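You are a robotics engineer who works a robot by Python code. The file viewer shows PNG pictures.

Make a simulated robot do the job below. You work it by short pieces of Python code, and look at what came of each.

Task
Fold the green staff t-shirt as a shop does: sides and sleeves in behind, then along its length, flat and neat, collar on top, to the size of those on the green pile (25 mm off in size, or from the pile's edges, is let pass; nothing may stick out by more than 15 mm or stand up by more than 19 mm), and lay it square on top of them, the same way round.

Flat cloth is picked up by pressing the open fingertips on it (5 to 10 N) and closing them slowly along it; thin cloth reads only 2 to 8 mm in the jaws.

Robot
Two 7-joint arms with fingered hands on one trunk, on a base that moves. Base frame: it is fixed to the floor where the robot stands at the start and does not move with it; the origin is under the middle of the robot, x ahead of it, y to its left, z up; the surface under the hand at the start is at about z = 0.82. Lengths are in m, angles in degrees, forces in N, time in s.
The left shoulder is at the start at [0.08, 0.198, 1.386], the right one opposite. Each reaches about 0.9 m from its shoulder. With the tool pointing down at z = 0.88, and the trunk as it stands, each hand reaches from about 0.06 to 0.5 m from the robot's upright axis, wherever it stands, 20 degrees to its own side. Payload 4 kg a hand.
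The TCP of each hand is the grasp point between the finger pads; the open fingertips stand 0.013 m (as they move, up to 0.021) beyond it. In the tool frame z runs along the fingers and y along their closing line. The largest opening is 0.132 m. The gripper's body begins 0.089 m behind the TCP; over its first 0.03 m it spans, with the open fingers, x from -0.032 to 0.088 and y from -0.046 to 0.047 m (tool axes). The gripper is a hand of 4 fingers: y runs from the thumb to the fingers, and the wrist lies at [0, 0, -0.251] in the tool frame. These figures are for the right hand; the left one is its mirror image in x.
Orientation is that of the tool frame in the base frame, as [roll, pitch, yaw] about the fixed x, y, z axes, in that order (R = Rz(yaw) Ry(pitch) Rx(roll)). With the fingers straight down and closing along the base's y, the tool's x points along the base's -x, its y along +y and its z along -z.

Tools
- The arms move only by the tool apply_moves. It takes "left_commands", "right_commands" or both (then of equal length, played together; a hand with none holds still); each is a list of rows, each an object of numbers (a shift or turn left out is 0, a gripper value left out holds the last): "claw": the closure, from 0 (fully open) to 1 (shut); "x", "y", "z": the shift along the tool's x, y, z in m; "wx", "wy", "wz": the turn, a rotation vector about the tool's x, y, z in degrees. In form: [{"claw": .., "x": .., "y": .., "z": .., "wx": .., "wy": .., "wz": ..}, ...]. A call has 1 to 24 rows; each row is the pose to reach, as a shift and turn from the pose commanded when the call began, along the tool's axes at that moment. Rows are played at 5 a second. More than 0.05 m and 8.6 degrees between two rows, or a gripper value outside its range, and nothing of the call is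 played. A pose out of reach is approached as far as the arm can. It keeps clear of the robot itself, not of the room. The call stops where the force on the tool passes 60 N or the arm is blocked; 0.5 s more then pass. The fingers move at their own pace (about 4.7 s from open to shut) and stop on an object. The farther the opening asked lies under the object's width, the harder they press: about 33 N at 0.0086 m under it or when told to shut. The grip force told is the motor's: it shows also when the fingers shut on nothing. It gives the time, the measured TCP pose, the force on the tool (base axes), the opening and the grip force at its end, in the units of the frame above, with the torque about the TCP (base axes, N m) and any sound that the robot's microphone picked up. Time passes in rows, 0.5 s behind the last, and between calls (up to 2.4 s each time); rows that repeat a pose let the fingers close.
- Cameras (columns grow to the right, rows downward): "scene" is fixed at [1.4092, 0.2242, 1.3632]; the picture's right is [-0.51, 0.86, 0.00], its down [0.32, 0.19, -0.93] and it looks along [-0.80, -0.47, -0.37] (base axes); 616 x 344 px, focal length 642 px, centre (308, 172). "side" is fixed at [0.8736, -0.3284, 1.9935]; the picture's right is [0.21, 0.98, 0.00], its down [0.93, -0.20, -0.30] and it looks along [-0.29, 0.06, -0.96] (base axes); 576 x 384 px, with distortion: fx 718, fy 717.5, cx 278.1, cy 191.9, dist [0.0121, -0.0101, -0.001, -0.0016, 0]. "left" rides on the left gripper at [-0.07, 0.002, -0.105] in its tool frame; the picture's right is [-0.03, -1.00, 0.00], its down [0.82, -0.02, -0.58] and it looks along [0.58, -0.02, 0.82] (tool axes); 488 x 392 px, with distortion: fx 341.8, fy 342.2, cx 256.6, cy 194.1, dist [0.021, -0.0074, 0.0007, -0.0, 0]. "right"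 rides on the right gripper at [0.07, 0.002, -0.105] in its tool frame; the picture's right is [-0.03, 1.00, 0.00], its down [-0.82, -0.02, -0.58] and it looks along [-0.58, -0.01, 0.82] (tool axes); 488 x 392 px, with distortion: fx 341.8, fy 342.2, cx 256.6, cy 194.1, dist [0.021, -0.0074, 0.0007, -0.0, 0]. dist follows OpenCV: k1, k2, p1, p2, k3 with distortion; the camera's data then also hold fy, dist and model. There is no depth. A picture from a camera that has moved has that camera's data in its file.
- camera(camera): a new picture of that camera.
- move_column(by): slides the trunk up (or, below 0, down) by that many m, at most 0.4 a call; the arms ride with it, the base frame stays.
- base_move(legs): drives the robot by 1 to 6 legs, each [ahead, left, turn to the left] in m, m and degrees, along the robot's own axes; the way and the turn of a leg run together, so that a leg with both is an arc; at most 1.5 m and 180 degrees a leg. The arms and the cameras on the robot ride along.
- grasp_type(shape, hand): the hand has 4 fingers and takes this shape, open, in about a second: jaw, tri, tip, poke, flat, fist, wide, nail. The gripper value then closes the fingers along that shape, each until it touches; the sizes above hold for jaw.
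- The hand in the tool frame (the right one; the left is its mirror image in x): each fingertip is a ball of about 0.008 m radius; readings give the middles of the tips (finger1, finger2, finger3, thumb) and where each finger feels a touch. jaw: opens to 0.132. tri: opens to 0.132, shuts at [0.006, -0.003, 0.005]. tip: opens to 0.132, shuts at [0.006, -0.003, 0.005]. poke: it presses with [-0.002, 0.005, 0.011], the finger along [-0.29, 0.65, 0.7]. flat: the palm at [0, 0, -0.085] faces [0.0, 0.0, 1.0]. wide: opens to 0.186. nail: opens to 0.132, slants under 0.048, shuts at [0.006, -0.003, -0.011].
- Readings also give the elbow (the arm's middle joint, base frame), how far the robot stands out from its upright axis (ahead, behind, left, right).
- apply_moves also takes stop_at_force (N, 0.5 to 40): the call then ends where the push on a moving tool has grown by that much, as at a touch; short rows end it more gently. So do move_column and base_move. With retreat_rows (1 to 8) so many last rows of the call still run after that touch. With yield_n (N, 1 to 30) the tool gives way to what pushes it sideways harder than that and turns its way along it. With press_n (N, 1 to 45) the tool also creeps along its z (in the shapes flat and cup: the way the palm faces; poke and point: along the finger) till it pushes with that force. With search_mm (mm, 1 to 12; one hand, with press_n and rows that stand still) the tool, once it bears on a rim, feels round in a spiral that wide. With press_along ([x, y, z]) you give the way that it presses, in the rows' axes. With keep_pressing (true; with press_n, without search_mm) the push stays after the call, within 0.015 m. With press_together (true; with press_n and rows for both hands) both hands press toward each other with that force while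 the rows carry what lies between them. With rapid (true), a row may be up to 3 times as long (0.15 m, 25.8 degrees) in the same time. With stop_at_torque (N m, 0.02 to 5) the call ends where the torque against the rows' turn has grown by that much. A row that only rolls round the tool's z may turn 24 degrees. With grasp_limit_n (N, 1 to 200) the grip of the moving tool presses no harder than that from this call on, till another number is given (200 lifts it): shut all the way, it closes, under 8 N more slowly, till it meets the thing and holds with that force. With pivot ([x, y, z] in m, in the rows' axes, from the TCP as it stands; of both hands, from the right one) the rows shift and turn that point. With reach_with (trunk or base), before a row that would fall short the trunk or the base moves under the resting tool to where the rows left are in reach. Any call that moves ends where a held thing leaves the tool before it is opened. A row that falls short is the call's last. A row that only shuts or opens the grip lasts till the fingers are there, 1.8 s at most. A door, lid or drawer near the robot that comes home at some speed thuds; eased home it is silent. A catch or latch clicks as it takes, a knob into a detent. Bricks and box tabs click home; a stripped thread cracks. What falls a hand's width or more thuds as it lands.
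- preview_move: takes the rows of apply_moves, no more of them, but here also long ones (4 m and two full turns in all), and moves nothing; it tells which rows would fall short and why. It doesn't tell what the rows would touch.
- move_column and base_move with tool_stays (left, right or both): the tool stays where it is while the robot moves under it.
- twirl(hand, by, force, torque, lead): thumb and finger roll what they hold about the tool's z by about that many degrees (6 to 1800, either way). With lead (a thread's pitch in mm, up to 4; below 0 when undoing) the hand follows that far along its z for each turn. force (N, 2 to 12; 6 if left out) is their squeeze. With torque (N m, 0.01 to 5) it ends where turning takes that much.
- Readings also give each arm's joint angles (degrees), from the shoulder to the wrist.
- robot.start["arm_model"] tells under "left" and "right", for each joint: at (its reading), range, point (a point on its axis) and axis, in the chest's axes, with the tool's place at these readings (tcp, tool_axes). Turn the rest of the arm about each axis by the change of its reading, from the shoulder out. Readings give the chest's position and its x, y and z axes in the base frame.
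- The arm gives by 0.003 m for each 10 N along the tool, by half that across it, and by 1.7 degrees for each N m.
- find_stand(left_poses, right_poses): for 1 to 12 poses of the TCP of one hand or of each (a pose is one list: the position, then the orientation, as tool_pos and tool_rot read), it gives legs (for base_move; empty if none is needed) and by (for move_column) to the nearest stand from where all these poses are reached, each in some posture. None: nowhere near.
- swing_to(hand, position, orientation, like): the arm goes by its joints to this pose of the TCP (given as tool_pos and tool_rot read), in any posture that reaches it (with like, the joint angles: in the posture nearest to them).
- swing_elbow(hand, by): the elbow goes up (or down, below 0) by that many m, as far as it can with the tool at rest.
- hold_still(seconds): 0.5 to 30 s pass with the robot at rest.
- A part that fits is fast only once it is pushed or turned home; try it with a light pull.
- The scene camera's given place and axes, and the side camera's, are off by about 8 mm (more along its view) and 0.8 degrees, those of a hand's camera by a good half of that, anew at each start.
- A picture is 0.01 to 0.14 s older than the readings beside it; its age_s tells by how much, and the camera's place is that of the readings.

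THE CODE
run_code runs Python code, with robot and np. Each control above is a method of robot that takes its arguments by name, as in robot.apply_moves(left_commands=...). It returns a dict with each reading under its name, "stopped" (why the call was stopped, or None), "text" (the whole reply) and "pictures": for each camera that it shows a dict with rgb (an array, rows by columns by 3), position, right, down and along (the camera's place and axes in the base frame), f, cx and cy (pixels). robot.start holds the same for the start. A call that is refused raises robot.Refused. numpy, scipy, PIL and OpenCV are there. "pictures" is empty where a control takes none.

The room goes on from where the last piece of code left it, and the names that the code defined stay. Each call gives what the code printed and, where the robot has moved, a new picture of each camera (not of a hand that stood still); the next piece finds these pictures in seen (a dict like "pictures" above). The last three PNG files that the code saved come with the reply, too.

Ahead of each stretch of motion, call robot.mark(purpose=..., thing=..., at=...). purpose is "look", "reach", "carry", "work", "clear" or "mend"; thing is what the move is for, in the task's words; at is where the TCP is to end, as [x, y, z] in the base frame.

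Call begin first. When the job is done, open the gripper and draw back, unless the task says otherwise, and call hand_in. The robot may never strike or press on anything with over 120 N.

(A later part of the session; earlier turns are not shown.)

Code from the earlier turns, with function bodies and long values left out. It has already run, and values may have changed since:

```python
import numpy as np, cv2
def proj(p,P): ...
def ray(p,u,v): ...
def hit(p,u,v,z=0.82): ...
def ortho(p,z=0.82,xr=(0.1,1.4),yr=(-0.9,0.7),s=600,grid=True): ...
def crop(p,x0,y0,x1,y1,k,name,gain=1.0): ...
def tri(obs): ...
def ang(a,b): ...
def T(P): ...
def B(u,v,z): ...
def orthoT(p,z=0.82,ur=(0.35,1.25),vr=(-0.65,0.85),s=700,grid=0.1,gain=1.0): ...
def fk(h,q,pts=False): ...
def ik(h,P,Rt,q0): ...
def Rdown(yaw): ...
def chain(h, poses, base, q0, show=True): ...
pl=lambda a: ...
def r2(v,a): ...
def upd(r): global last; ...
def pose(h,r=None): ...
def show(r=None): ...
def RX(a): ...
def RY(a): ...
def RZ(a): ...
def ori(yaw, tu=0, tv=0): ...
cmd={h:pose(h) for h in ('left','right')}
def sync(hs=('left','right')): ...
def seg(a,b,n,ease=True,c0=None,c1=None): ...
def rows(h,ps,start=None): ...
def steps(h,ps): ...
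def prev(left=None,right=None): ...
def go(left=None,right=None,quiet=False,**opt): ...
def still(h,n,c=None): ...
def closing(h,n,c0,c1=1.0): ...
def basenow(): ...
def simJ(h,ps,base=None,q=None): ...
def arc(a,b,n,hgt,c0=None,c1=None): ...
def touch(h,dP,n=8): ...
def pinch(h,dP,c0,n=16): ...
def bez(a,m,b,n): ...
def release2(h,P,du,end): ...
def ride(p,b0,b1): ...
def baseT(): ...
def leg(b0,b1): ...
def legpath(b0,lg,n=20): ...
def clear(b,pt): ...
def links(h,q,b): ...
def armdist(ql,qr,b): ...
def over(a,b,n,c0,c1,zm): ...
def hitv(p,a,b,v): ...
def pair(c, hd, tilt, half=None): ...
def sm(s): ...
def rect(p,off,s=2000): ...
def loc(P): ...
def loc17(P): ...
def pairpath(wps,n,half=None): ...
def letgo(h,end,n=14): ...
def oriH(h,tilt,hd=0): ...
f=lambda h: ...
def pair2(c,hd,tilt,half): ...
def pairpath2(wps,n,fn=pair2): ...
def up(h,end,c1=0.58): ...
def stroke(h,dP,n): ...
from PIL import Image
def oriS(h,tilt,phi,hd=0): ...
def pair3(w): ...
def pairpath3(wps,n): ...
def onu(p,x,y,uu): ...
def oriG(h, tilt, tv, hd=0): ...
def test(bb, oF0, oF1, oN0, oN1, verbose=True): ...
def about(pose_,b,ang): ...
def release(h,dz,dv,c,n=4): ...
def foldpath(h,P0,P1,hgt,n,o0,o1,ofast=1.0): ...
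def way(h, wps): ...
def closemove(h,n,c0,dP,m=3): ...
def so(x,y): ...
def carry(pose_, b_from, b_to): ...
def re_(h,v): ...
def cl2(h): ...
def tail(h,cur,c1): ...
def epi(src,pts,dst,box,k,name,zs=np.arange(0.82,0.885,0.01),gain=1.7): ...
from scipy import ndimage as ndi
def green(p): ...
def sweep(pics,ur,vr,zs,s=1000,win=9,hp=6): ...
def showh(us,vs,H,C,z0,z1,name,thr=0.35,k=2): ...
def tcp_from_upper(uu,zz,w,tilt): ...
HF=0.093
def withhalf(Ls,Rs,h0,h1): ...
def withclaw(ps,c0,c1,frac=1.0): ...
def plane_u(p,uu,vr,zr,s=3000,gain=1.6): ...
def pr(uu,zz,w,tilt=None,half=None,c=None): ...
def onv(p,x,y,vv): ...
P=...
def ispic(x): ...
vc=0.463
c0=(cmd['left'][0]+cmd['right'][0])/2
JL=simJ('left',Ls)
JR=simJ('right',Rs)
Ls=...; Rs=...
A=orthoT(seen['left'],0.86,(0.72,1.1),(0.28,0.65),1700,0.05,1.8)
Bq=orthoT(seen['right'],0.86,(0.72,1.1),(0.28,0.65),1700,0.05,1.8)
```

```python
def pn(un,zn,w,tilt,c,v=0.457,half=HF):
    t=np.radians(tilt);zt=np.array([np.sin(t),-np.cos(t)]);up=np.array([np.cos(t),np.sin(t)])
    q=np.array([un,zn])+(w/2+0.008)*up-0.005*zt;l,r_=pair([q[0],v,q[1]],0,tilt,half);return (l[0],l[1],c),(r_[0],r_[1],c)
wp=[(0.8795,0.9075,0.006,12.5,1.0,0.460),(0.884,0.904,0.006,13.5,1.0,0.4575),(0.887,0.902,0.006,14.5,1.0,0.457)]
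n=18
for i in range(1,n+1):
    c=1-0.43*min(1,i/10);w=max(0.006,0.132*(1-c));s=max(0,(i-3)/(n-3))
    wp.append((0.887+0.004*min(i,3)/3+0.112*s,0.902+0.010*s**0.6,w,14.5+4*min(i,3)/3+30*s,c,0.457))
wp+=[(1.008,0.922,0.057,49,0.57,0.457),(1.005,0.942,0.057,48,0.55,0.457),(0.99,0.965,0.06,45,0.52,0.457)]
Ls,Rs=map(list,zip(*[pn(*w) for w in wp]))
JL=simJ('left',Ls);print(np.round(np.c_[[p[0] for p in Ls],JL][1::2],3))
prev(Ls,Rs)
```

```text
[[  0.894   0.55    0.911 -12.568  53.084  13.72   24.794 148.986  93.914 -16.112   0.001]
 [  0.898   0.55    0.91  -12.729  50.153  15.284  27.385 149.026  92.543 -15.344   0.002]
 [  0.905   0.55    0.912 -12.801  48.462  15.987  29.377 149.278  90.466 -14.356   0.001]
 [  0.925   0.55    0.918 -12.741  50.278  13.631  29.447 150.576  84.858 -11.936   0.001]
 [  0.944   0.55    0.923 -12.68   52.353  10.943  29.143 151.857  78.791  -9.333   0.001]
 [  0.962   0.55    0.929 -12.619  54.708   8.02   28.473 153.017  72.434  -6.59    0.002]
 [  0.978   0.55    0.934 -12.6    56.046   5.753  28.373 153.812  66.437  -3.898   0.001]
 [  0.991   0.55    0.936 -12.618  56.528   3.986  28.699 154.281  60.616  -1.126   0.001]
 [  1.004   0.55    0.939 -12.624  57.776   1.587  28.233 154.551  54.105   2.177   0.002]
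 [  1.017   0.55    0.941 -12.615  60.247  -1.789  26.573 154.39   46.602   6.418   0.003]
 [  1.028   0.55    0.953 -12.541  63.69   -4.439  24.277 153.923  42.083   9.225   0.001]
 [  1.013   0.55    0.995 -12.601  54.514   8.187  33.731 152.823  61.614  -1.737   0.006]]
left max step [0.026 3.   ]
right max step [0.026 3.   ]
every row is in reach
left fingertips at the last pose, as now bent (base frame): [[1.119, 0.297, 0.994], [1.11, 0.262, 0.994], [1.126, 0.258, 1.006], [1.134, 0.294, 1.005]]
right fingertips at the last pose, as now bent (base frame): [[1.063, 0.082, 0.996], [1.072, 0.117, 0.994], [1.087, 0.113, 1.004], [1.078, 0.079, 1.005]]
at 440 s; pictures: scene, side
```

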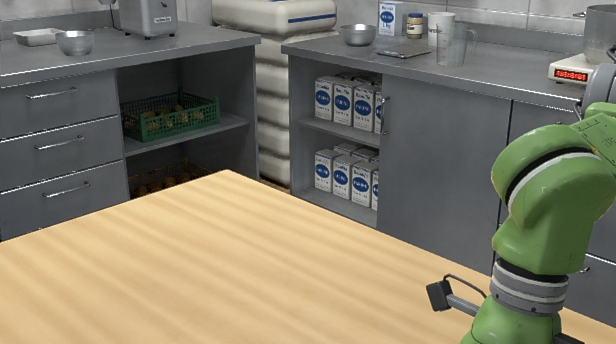

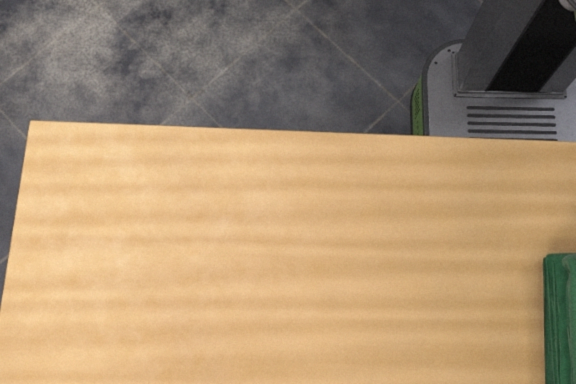

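```python
wp=[(0.881,0.906,0.006,13,1.0,0.459),(0.886,0.902,0.006,14.5,0.96,0.457)]
for i in range(1,8):
    c=0.96-0.042*i;wp.append((0.886+0.0005*i,0.902,0.132*(1-c),14.5+0.9*i,c,0.457))
for i in range(1,13):
    c=max(0.57,0.666-0.042*i);s=i/12
    wp.append((0.8895+0.114*s,0.902+0.010*s**0.6,0.132*(1-c),21+27.5*s,c,0.457))
wp+=[(1.008,0.922,0.057,49,0.57,0.457),(1.005,0.942,0.057,48,0.55,0.457),(0.99,0.965,0.06,45,0.52,0.457)]
Ls,Rs=map(list,zip(*[pn(*w) for w in wp]))
JL=simJ('left',Ls);print(len(Ls),JL[:,7].max(),steps('left',Ls));assert JL[:,7].max()<1
robot.mark(purpose='clear',thing='folded green staff t-shirt, collar laid flat on the pile',at=B(1.013,0.457,0.995).tolist())
r=go(Ls,Rs)
```

```text
24 0.009063363622947742 (np.float64(0.026059793201621703), np.float64(3.0000000000000004))
t 446.3 stopped None
base [0.158 0.473] 0.7 chest z 1.3158
left [1.0119, 0.5493, 0.9967] z [ 0.711  0.001 -0.703] x [ 0.003 -1.     0.002] F [ 0.634 -0.456 -0.3  ] w 0.0621 g 0.0 q [-12.6, 51.8, 10.8, 35.9, 152.4, 63.2, -2.4]
right [1.0119, 0.3632, 0.9976] z [ 0.71   0.001 -0.705] x [-0.001 -1.    -0.002] F [ 0.875 -0.188  0.7  ] w 0.063 g 0.0 q [-7.5, 47.5, 12.8, 41.5, 154.9, 66.7, -8.5]
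at 446 s; pictures: scene, right, left, side
```

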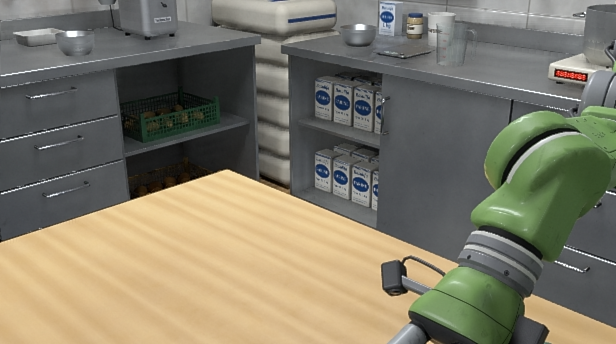

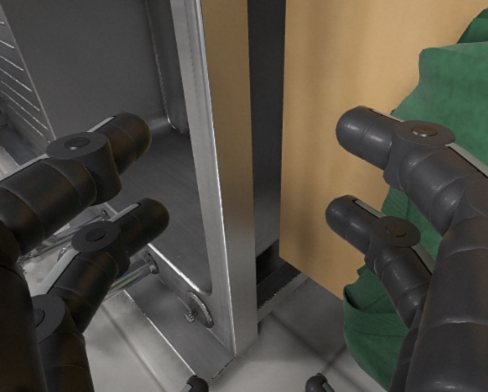

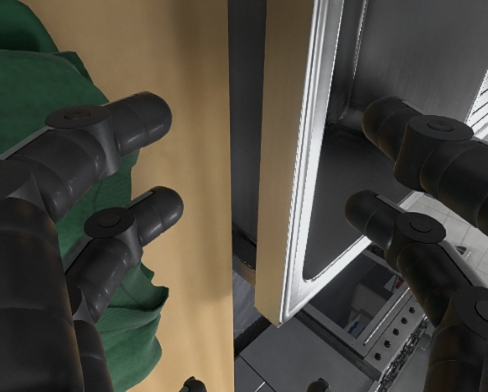

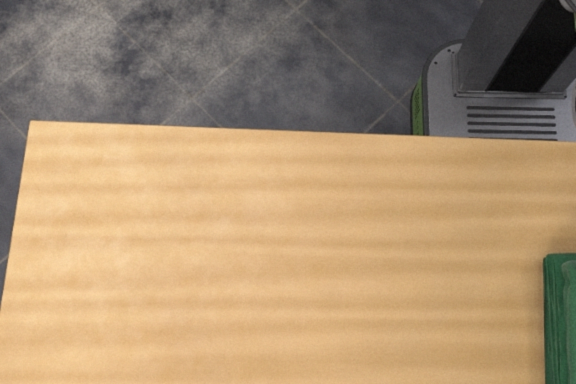

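```python
Ls,Rs=pairpath([[1.012,0.4565,0.997,0,45],[0.93,0.457,1.06,0,30],[0.81,0.457,1.11,0,12]],14)
Ls,Rs=withhalf(Ls,Rs,HF,0.16);Ls=withclaw(Ls,0.52,0.0,0.9);Rs=withclaw(Rs,0.52,0.0,0.9)
JL=simJ('left',Ls);print(np.round(JL[-1],1),steps('left',Ls));assert JL[:,7].max()<1
robot.mark(purpose='clear',thing='folded green staff t-shirt on the pile',at=B(0.81,0.617,1.11).tolist())
r=go(Ls,Rs)
```

```text
[ -7.2  29.4  64.5  29.4 120.4 145.4 -52.4   0. ] (np.float64(0.021830019741646327), np.float64(3.0559585764027166))
t 449.7 stopped None
base [0.158 0.473] 0.7 chest z 1.3158
left [0.8087, 0.6164, 1.111] z [ 0.208 -0.001 -0.978] x [-0.003 -1.    -0.   ] F [0.288 0.487 0.7  ] w 0.1314 g 0.0 q [-7.0, 29.1, 63.9, 32.0, 118.1, 148.4, -55.0]
right [0.8079, 0.2957, 1.1115] z [ 0.208  0.002 -0.978] x [ 0.003 -1.    -0.002] F [ 1.456 -0.038 -0.7  ] w 0.132 g 0.1 q [-1.1, 26.9, 64.7, 34.9, 116.3, 152.0, -61.9]
at 450 s; pictures: scene, right, left, side
```

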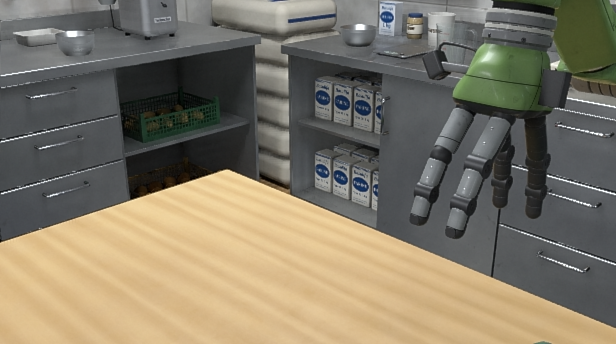

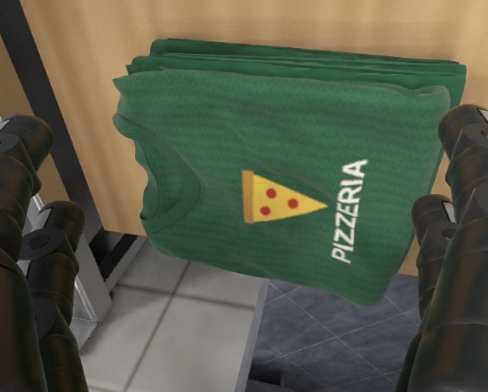

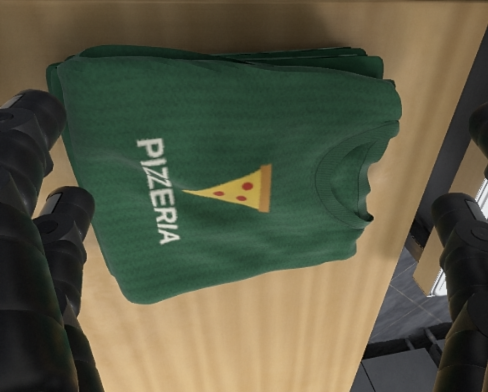

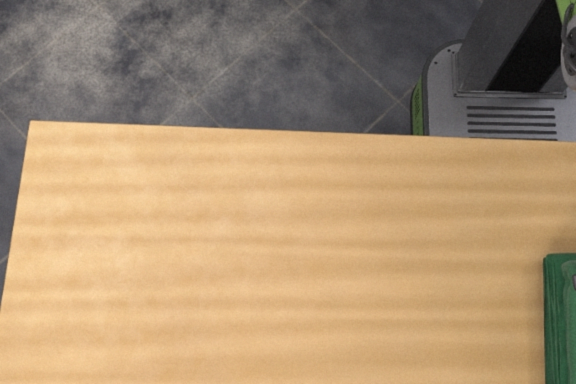

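```python
Q1={k:v for k,v in seen.items()}
A=orthoT(seen['left'],0.885,(0.62,1.1),(0.27,0.65),1700,0.05,1.9);Bq=orthoT(seen['right'],0.885,(0.62,1.1),(0.27,0.65),1700,0.05,1.5)
Image.fromarray(np.hstack([A,Bq])).save('o2.png')
a=np.clip(np.hstack([np.rot90(seen['left']['rgb'][20:320,30:420],1)*1.9,np.rot90(seen['right']['rgb'][20:320,90:480],-1)*1.5]),0,255).astype(np.uint8)
Image.fromarray(a).resize((a.shape[1]*2+a.shape[1]//2,a.shape[0]*2+a.shape[0]//2),Image.BICUBIC).save('a.png')
def green(p):
    a=p['rgb'].astype(float);g=(a[...,1]>1.18*a[...,0])&(a[...,1]>1.1*a[...,2])&(a[...,1]>25);return ndi.binary_fill_holes(ndi.binary_closing(g,iterations=2))
us,vs,H,C=sweep([seen['left'],seen['right']],(0.65,1.07),(0.29,0.63),np.arange(0.86,0.93,0.001),win=9,hp=5)
showh(us,vs,H,C,0.86,0.93,'h.png',0.35,2)
```

```text
at 450 s; pictures: o2.png, a.png, h.png
```

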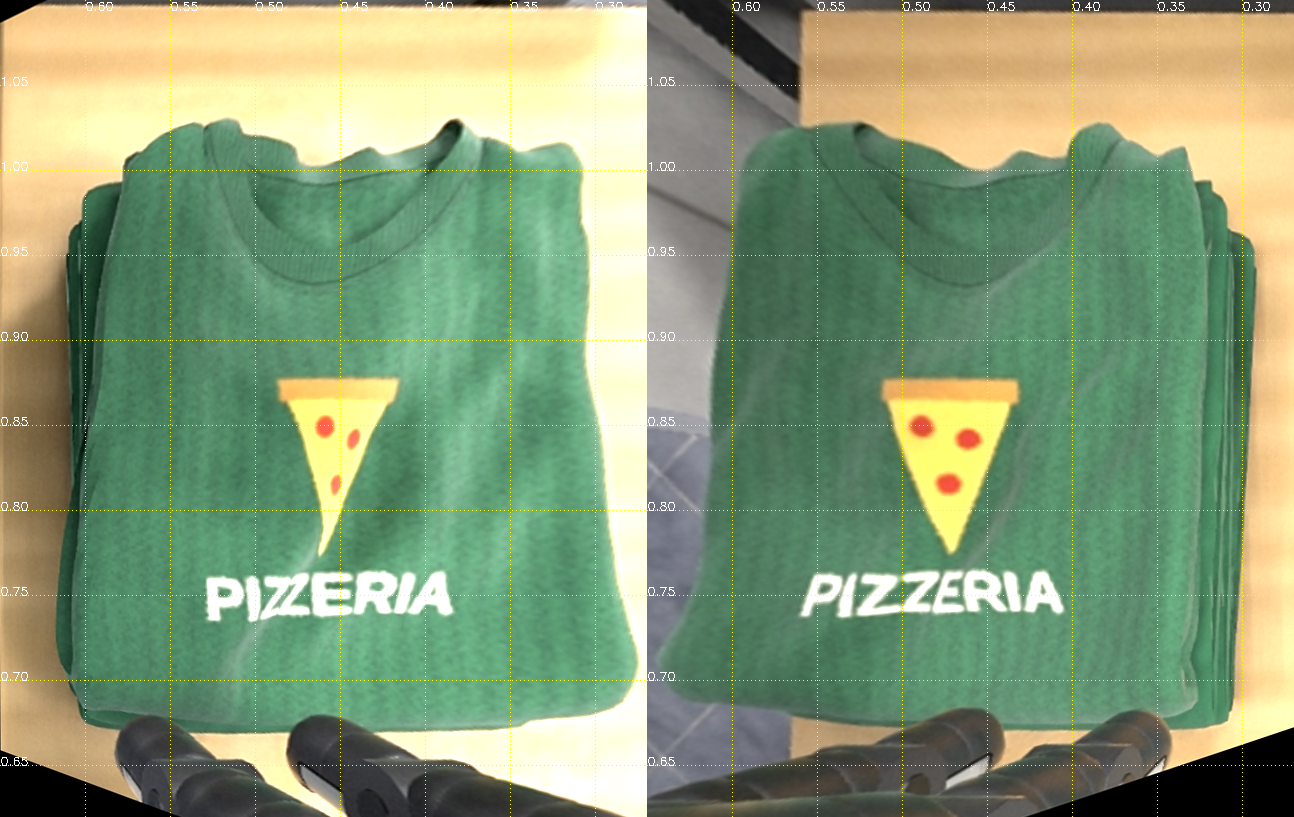

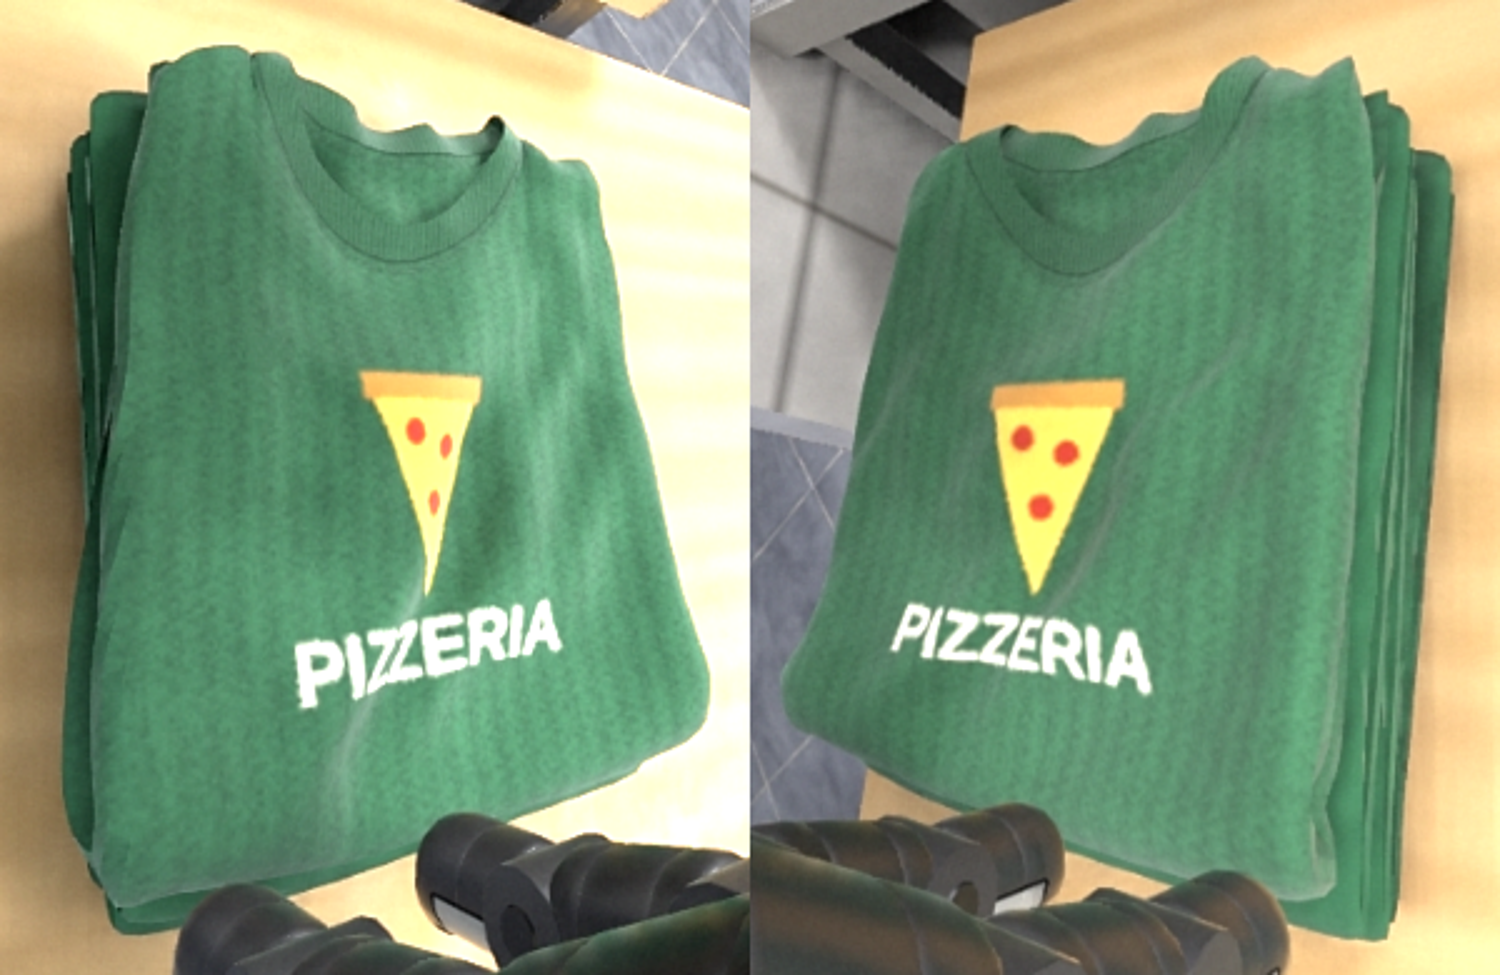

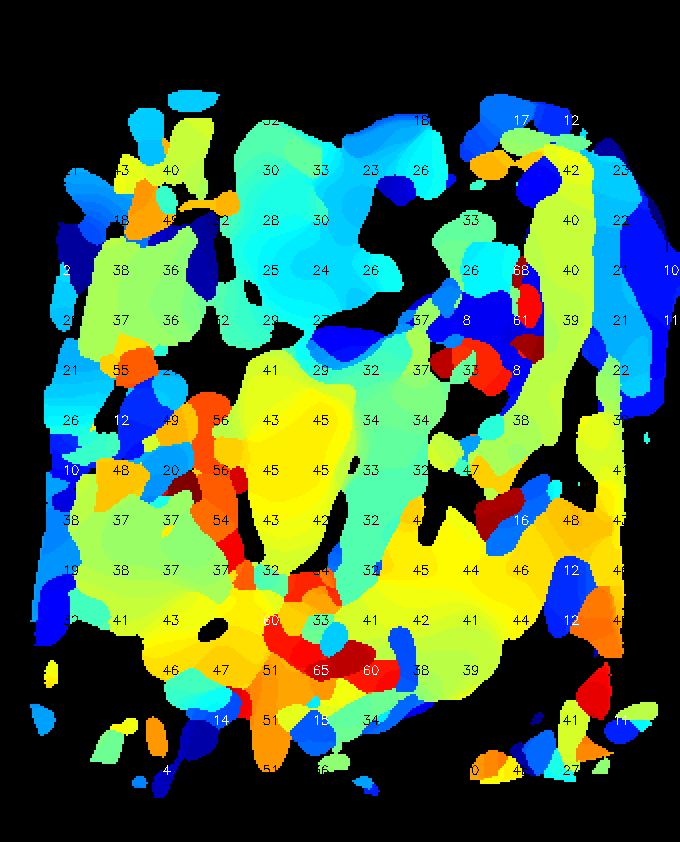

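```python
def edges(pl,pr_,z=0.885,s=2000):
    cl,cr=T(pl['position']),T(pr_['position'])
    ur,vr=(0.64,1.08),(0.24,0.68)
    out={}
    for n,p in (('l',pl),('r',pr_)):
        a=orthoT(p,z,ur,vr,s,0,1.0).astype(float);g=(a[...,1]>1.15*a[...,0])&(a[...,1]>18);g=ndi.binary_fill_holes(ndi.binary_opening(g,iterations=2))
        lab,_=ndi.label(g);g=lab==lab[int((ur[1]-0.9)*s),int((vr[1]-0.5)*s)];out[n]=g
    return out,cl,cr,ur,vr
def sil(pl,pr_,vR,vL,z=0.885,s=2000):
    m,cl,cr,ur,vr=edges(pl,pr_,z,s)
    for uu in np.arange(0.69,1.02,0.02):
        i=int((ur[1]-uu)*s);res=[]
        for g,c,last_,vt in ((m['l'],cl,True,vR),(m['r'],cr,False,vL)):
            j=np.where(g[i])[0]
            if len(j)==0: res.append(None);continue
            v=vr[1]-(j.max() if last_ else j.min())/s;k=(c[1]-vt(uu))/(c[1]-v);res.append((round(v,3),round(c[0]+(uu-c[0])*k,3),round(c[2]-(c[2]-z)*k,3)))
        print(round(uu,2),'right edge',res[0],'left edge',res[1])
print(np.round(T(seen['left']['position']),3),np.round(T(seen['right']['position']),3))
sil(seen['left'],seen['right'],lambda u:np.interp(u,[0.68,0.72,0.85,1.0],[0.326,0.33,0.325,0.329]),lambda u:np.interp(u,[0.68,0.75,0.85,0.95,1.0],[0.606,0.606,0.598,0.586,0.582]))
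crop(seen['left'],30,30,190,130,6,'a.png',2.2);crop(seen['right'],340,40,488,170,6,'b.png',1.7)
```

```text
[0.785 0.686 1.215] [0.784 0.225 1.214]
0.69 right edge (np.float64(0.285), np.float64(0.7), np.float64(0.92)) left edge (np.float64(0.63), np.float64(0.696), np.float64(0.905))
0.71 right edge (np.float64(0.276), np.float64(0.72), np.float64(0.928)) left edge (np.float64(0.644), np.float64(0.717), np.float64(0.914))
0.73 right edge (np.float64(0.28), np.float64(0.737), np.float64(0.925)) left edge (np.float64(0.634), np.float64(0.734), np.float64(0.907))
0.75 right edge (np.float64(0.286), np.float64(0.754), np.float64(0.92)) left edge (np.float64(0.625), np.float64(0.752), np.float64(0.901))
0.77 right edge (np.float64(0.29), np.float64(0.771), np.float64(0.917)) left edge (np.float64(0.62), np.float64(0.771), np.float64(0.898))
0.79 right edge (np.float64(0.293), np.float64(0.79), np.float64(0.914)) left edge (np.float64(0.618), np.float64(0.79), np.float64(0.897))
0.81 right edge (np.float64(0.295), np.float64(0.808), np.float64(0.912)) left edge (np.float64(0.615), np.float64(0.809), np.float64(0.897))
0.83 right edge (np.float64(0.296), np.float64(0.827), np.float64(0.91)) left edge (np.float64(0.612), np.float64(0.828), np.float64(0.896))
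0.85 right edge (np.float64(0.299), np.float64(0.846), np.float64(0.907)) left edge (np.float64(0.612), np.float64(0.848), np.float64(0.897))
0.87 right edge (np.float64(0.304), np.float64(0.865), np.float64(0.904)) left edge (np.float64(0.612), np.float64(0.866), np.float64(0.899))
0.89 right edge (np.float64(0.307), np.float64(0.885), np.float64(0.902)) left edge (np.float64(0.61), np.float64(0.885), np.float64(0.899))
0.91 right edge (np.float64(0.306), np.float64(0.903), np.float64(0.903)) left edge (np.float64(0.607), np.float64(0.905), np.float64(0.899))
0.93 right edge (np.float64(0.305), np.float64(0.921), np.float64(0.905)) left edge (np.float64(0.604), np.float64(0.924), np.float64(0.898))
0.95 right edge (np.float64(0.305), np.float64(0.94), np.float64(0.905)) left edge (np.float64(0.6), np.float64(0.944), np.float64(0.898))
0.97 right edge (np.float64(0.309), np.float64(0.961), np.float64(0.902)) left edge (np.float64(0.599), np.float64(0.963), np.float64(0.898))
0.99 right edge (np.float64(0.31), np.float64(0.98), np.float64(0.902)) left edge (np.float64(0.596), np.float64(0.983), np.float64(0.897))
1.01 right edge (np.float64(0.314), np.float64(1.001), np.float64(0.898)) left edge (np.float64(0.59), np.float64(1.005), np.float64(0.892))
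at 450 s; pictures: a.png, b.png
```

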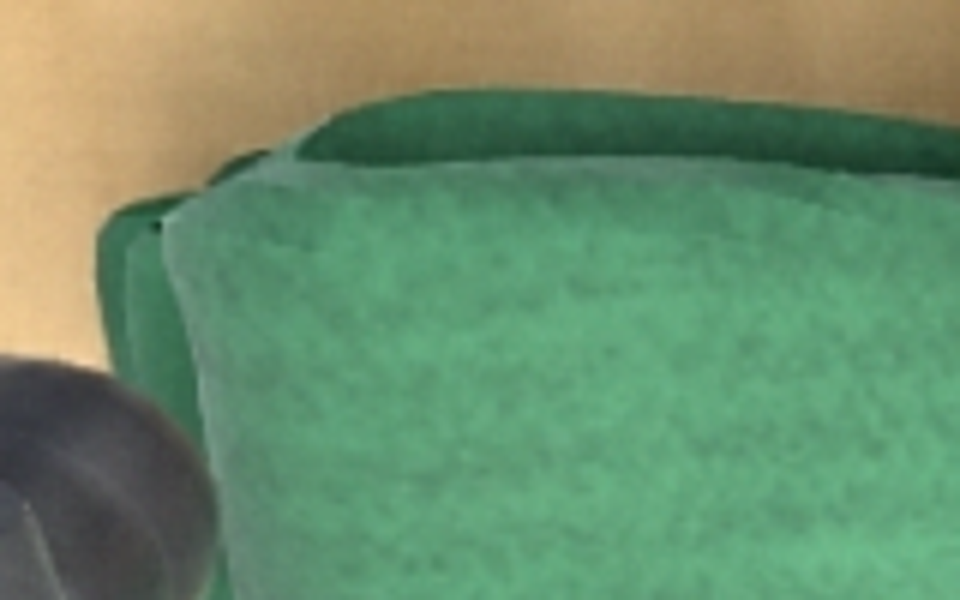

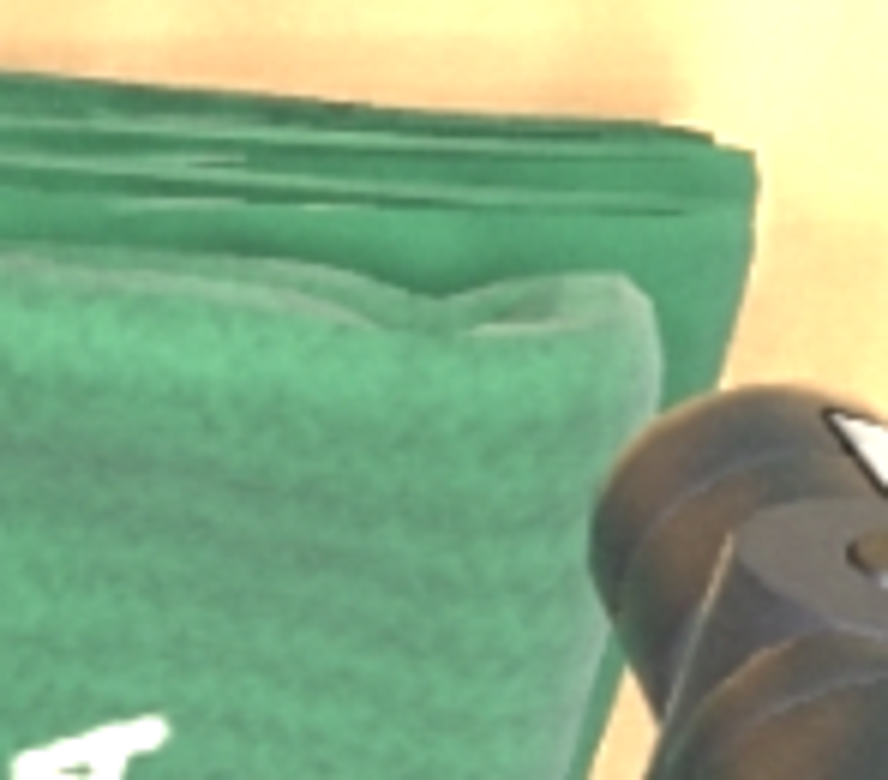

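```python
Ls,Rs=pairpath([[0.8083,0.456,1.111,0,12],[0.745,0.463,1.02,0,5],[0.724,0.466,0.95,0,0],[0.722,0.466,0.912,0,0]],20)
def halfs(Ls,Rs,h0,h1,frac):
    n=len(Ls);a=[];c=[]
    for i,(l,r_) in enumerate(zip(Ls,Rs)):
        m=(l[0]+r_[0])/2;s=min(1,(i+1)/(n*frac));hh=h0+(h1-h0)*(3*s*s-2*s**3);d=np.array([0,1.0,0])
        a.append((m+d*hh,l[1],l[2]));c.append((m-d*hh,r_[1],r_[2]))
    return a,c
Ls,Rs=halfs(Ls,Rs,0.16,0.112,0.7);Ls=withclaw(Ls,0.0,0.80,0.9);Rs=withclaw(Rs,0.0,0.80,0.9)
JL=simJ('left',Ls);print(np.round(JL[3::4],0),steps('left',Ls));assert JL[:,7].max()<1
robot.mark(purpose='work',thing='folded green staff t-shirt, corners of the fold pressed flat',at=B(0.722,0.354,0.90).tolist())
r=go(Ls,Rs,quiet=True);print(r['stopped'],r['left_contact_force'],r['right_contact_force'])
r=go(touch('left',np.array([0,0,-0.008]),10),touch('right',np.array([0,0,-0.008]),10),press_n=9)
```

```text
[[ -8.  23.  67.  34. 117. 150. -55.   0.]
 [-10.  15.  69.  37. 116. 150. -53.   0.]
 [-12.  11.  65.  40. 118. 149. -50.   0.]
 [-12.   9.  59.  43. 123. 145. -46.   0.]
 [-12.   9.  53.  46. 127. 138. -41.   0.]] (np.float64(0.014264576829034203), np.float64(1.2352306938282143))
None [-0.1, 1.2, 1.2] [0.5, -1.6, 1.8]
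left synced, off 0.0029 0.3
right synced, off 0.0034 0.5
t 457.6 stopped None
base [0.158 0.473] 0.7 chest z 1.3158
left [0.7214, 0.5768, 0.9015] z [ 0.005 -0.002 -1.   ] x [-0.003 -1.     0.002] F [-0.974  0.575  7.9  ] w 0.027 g 0.0 q [-12.0, 9.2, 50.4, 47.9, 128.5, 136.5, -40.3]
right [0.7207, 0.3529, 0.901] z [ 0.007  0.003 -1.   ] x [-0.001 -1.    -0.003] F [ 1.023 -3.97   8.3  ] w 0.0098 g 0.8 q [-8.1, 7.5, 49.1, 52.5, 126.6, 139.5, -44.8]
at 458 s; pictures: scene, right, left, side
```

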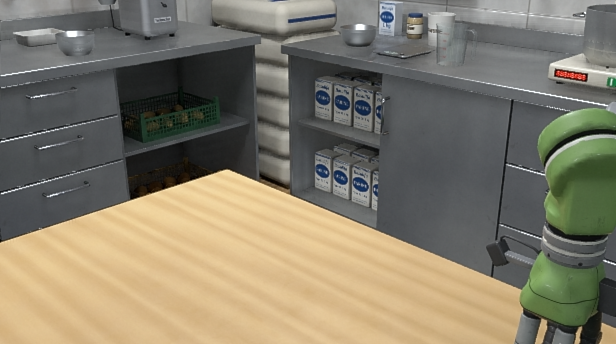

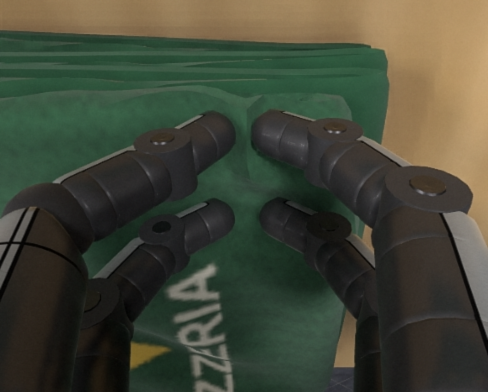

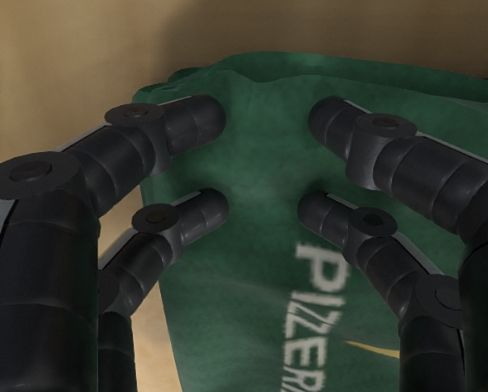

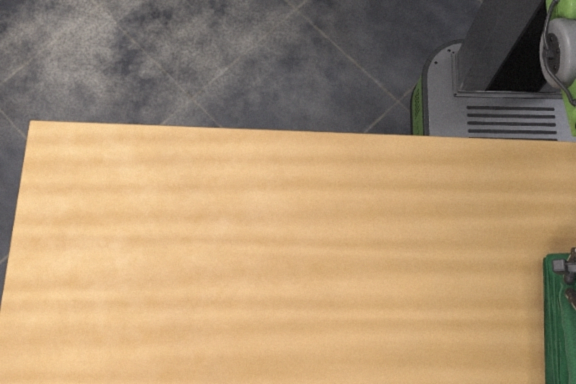

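```python
def up(h,c0):
    P,R=cmd[h]
    return [(P+[0,0,0.0005*(i+1)],R,c0+(0.72-c0)*min(1,(i+1)/4)) for i in range(6)]
L1=up('left',0.80);R1=up('right',0.80)
Ls,Rs=pairpath([[0.721,0.465,0.904,0,0],[0.724,0.465,0.95,0,0],[0.75,0.462,1.03,0,5],[0.8083,0.456,1.111,0,12]],18)
n=len(Ls);a=[];c=[]
for i,(l,r_) in enumerate(zip(Ls,Rs)):
    m=(l[0]+r_[0])/2;s=np.clip((i+1-5)/(n-5),0,1);hh=0.112+0.048*(3*s*s-2*s**3);cl=0.72*(1-np.clip((i-1)/(n-2),0,1))
    a.append((m+[0,hh,0],l[1],cl));c.append((m-[0,hh,0],r_[1],cl))
robot.mark(purpose='clear',thing='folded green staff t-shirt on the pile',at=B(0.81,0.617,1.11).tolist())
r=go(L1+a,R1+c)
```

```text
right synced, off 0.0048 0.4
t 463.7 stopped None
base [0.158 0.473] 0.7 chest z 1.318
left [0.8094, 0.616, 1.1073] z [ 0.203  0.006 -0.979] x [ 0.003 -1.    -0.005] F [-0.728  0.019  0.7  ] w 0.131 g 0.1 q [-7.2, 29.3, 61.7, 33.8, 117.3, 148.9, -55.2]
right [0.8102, 0.2963, 1.1066] z [ 0.203 -0.004 -0.979] x [-0.001 -1.     0.003] F [ 1.071 -0.55  -2.1  ] w 0.1298 g 0.0 q [-1.4, 26.7, 65.7, 32.1, 119.1, 148.1, -58.5]
at 464 s; pictures: scene, right, left, side
```

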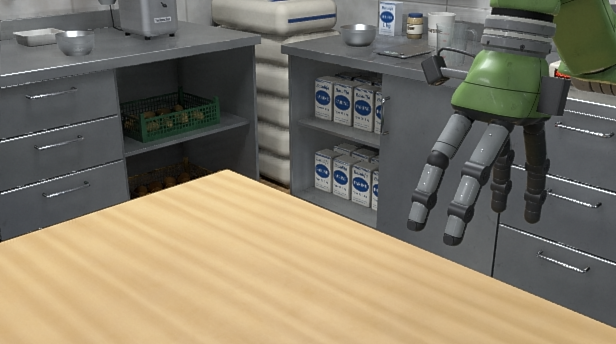

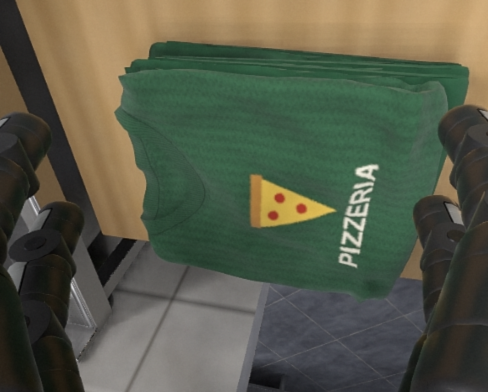

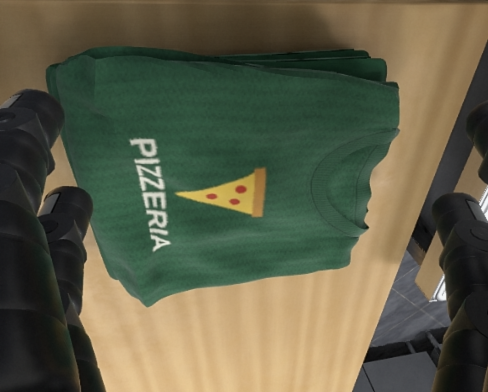

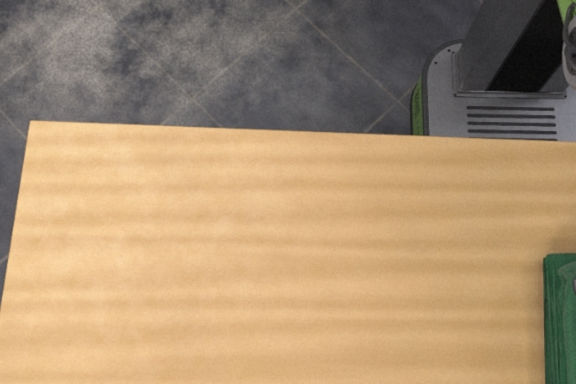

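```python
Q2={k:v for k,v in seen.items()}
def report(Q):
    A=orthoT(Q['left'],0.895,(0.62,1.1),(0.27,0.65),1700,0.05,1.9);Bq=orthoT(Q['right'],0.895,(0.62,1.1),(0.27,0.65),1700,0.05,1.5)
    Image.fromarray(np.hstack([A,Bq])).save('o2.png')
report(Q2)
sil(seen['left'],seen['right'],lambda u:np.interp(u,[0.68,0.72,0.85,1.0],[0.322,0.324,0.324,0.329]),lambda u:np.interp(u,[0.68,0.75,0.85,0.95,1.0],[0.61,0.608,0.60,0.588,0.584]))
crop(seen['left'],80,210,240,320,6,'a.png',2.2);crop(seen['right'],340,40,488,170,6,'b.png',1.7)
```

```text
0.69 right edge (np.float64(0.31), np.float64(0.693), np.float64(0.896)) left edge (np.float64(0.61), np.float64(0.69), np.float64(0.885))
0.71 right edge (np.float64(0.277), np.float64(0.719), np.float64(0.922)) left edge (np.float64(0.617), np.float64(0.712), np.float64(0.892))
0.73 right edge (np.float64(0.291), np.float64(0.735), np.float64(0.913)) left edge (np.float64(0.614), np.float64(0.731), np.float64(0.89))
0.75 right edge (np.float64(0.297), np.float64(0.753), np.float64(0.908)) left edge (np.float64(0.611), np.float64(0.75), np.float64(0.888))
0.77 right edge (np.float64(0.3), np.float64(0.771), np.float64(0.905)) left edge (np.float64(0.614), np.float64(0.77), np.float64(0.892))
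0.79 right edge (np.float64(0.3), np.float64(0.79), np.float64(0.905)) left edge (np.float64(0.614), np.float64(0.79), np.float64(0.893))
0.81 right edge (np.float64(0.298), np.float64(0.808), np.float64(0.907)) left edge (np.float64(0.614), np.float64(0.809), np.float64(0.894))
0.83 right edge (np.float64(0.298), np.float64(0.827), np.float64(0.907)) left edge (np.float64(0.612), np.float64(0.829), np.float64(0.894))
0.85 right edge (np.float64(0.298), np.float64(0.846), np.float64(0.907)) left edge (np.float64(0.612), np.float64(0.848), np.float64(0.895))
0.87 right edge (np.float64(0.301), np.float64(0.865), np.float64(0.906)) left edge (np.float64(0.612), np.float64(0.867), np.float64(0.897))
0.89 right edge (np.float64(0.301), np.float64(0.883), np.float64(0.906)) left edge (np.float64(0.61), np.float64(0.886), np.float64(0.897))
0.91 right edge (np.float64(0.3), np.float64(0.901), np.float64(0.907)) left edge (np.float64(0.606), np.float64(0.906), np.float64(0.896))
0.93 right edge (np.float64(0.298), np.float64(0.919), np.float64(0.909)) left edge (np.float64(0.603), np.float64(0.925), np.float64(0.896))
0.95 right edge (np.float64(0.299), np.float64(0.938), np.float64(0.909)) left edge (np.float64(0.6), np.float64(0.945), np.float64(0.895))
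0.97 right edge (np.float64(0.3), np.float64(0.957), np.float64(0.909)) left edge (np.float64(0.599), np.float64(0.964), np.float64(0.896))
0.99 right edge (np.float64(0.299), np.float64(0.974), np.float64(0.91)) left edge (np.float64(0.598), np.float64(0.982), np.float64(0.897))
1.01 right edge (np.float64(0.363), np.float64(1.034), np.float64(0.851)) left edge (np.float64(0.59), np.float64(1.006), np.float64(0.891))
at 464 s; pictures: o2.png, a.png, b.png
```

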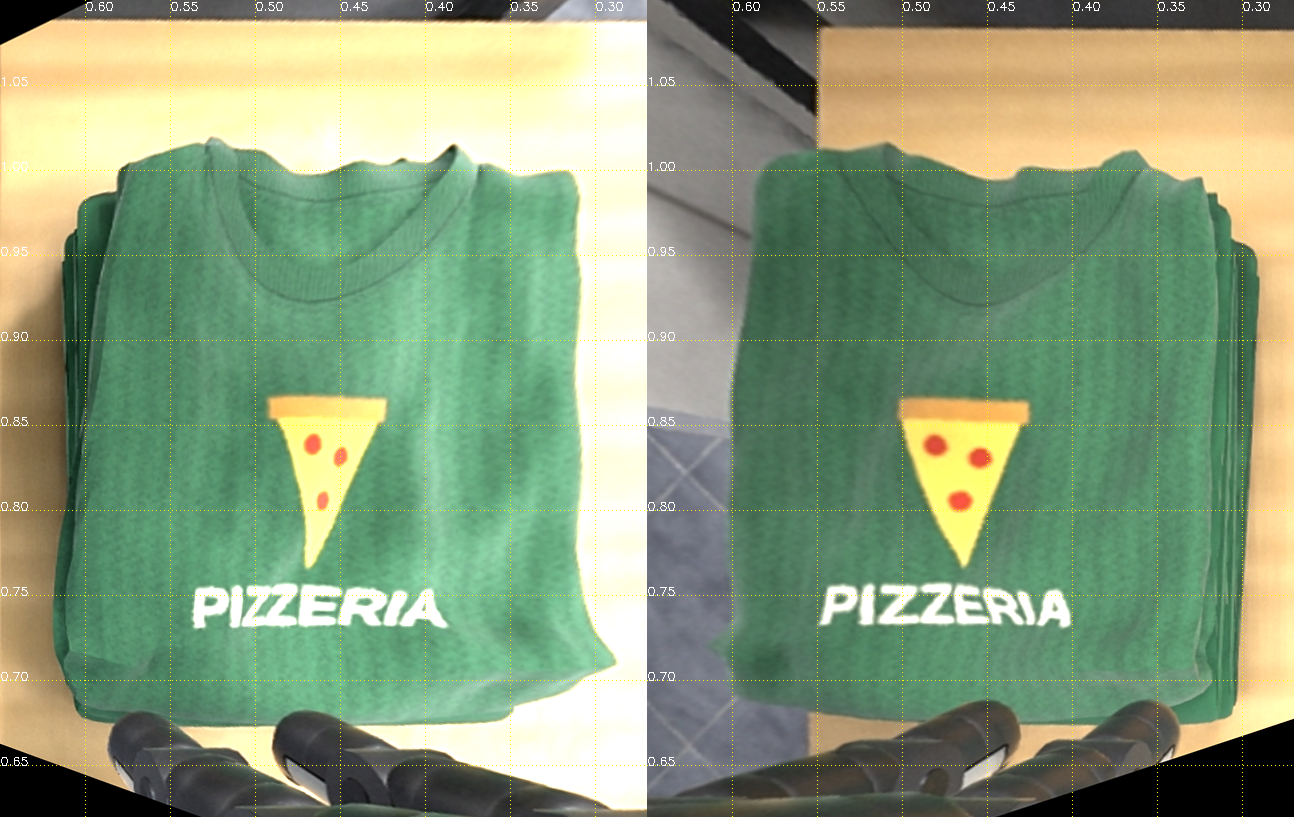

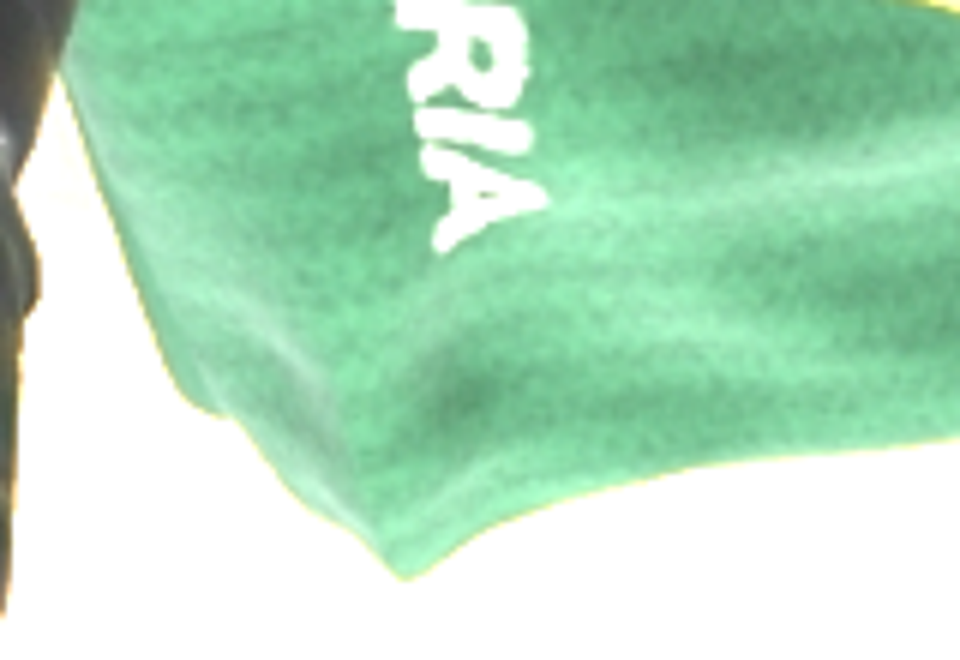

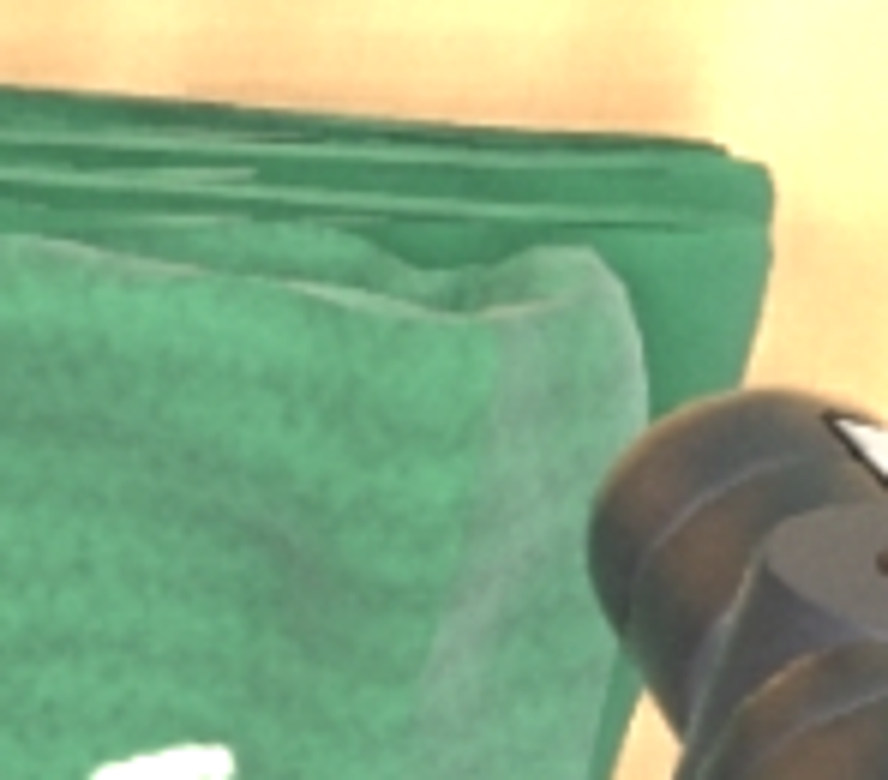

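```python
t=tri([(seen['left'],147.5,306.3),(seen['right'],420,93)]);print(np.round(T(t[0] if isinstance(t,tuple) else t),3))
R0=ori(270,0)
Rs=withclaw(bez(cmd['right'],[0.745,0.343,1.06],(np.array([0.733,0.345,0.945]),R0),24),0.0,1.0,0.95)
JR=simJ('right',Rs);assert JR[:,7].max()<1
robot.mark(purpose='work',thing='folded green staff t-shirt, right corner of the fold pressed flat',at=B(0.713,0.345,0.90).tolist())
r=go(right=Rs)
```

```text
[0.717 0.32  0.921]
t 468.9 stopped None
base [0.158 0.473] 0.7 chest z 1.318
left [0.8092, 0.6158, 1.1069] z [ 0.201  0.004 -0.98 ] x [ 0.001 -1.    -0.003] F [0.304 1.627 0.5  ] w 0.1315 g 0.0 q [-7.2, 29.4, 61.6, 33.7, 117.5, 148.8, -55.1]
right [0.7325, 0.3455, 0.9447] z [ 0.003  0.003 -1.   ] x [-0.001 -1.    -0.003] F [-1.281 -0.64  -0.1  ] w 0.0 g 2.8 q [-7.0, 8.2, 59.6, 43.3, 123.5, 143.6, -48.9]
at 469 s; pictures: scene, right, side
```

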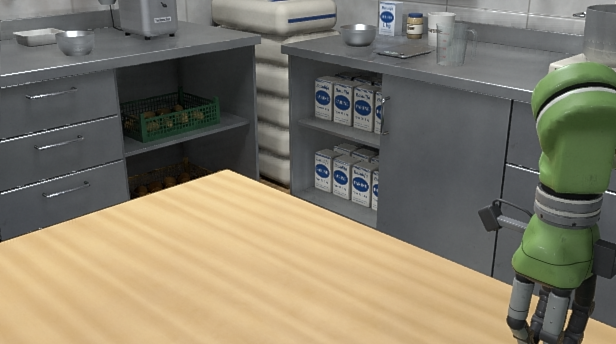

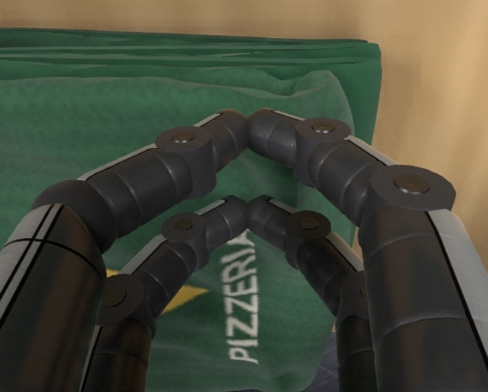

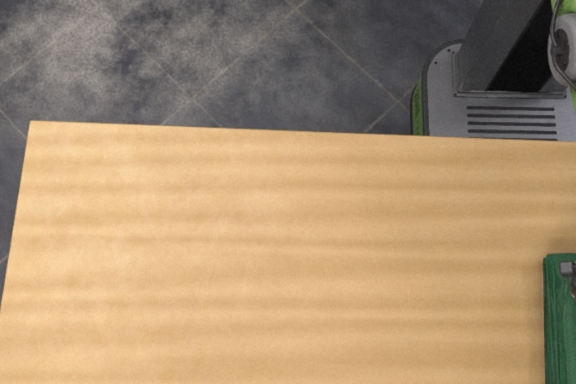

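```python
r=go(right=way('right',[(3,[0.723,0.342,0.930],R0,1.0),(3,[0.716,0.342,0.913],R0,1.0)]),quiet=True)
r=go(right=touch('right',np.array([-0.005,0,-0.009]),10),press_n=9)
Image.fromarray(r['pictures']['right']['rgb']).save('p.png')
P=cmd['right'][0]
Rs=seg(cmd['right'],(P+[0,0,0.03],R0),4,False)+withclaw(bez((P+[0,0,0.03],R0),[0.73,0.33,1.06],(np.array([0.81,0.296,1.108]),ori(270,12)),20),1.0,0.15,1.0)
robot.mark(purpose='clear',thing='folded green staff t-shirt on the pile',at=B(0.81,0.296,1.108).tolist())
r=go(right=Rs)
pl=robot.camera(camera='left')['pictures']['left']
```

```text
right synced, off 0.0044 0.4
t 472.9 stopped None
base [0.158 0.473] 0.7 chest z 1.3181
left [0.8087, 0.6161, 1.107] z [ 0.201  0.004 -0.98 ] x [ 0.001 -1.    -0.003] F [0.207 1.602 0.5  ] w 0.1315 g 0.1 q [-7.2, 29.5, 61.4, 33.8, 117.6, 148.7, -55.1]
right [0.7119, 0.3429, 0.8998] z [ 0.007  0.003 -1.   ] x [ 0.001 -1.    -0.003] F [ 2.533 -1.413  9.6  ] w 0.0 g 33.1 q [-7.0, 2.1, 56.7, 48.8, 128.7, 136.6, -43.8]
Traceback (most recent call last):
  File "code183", line 4, in <module>
    Image.fromarray(r['pictures']['right']['rgb']).save('p.png')
                    ~~~~~~~~~~~~~^^^^^^^^^
KeyError: 'right'
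at 473 s; pictures: scene, right, side
```

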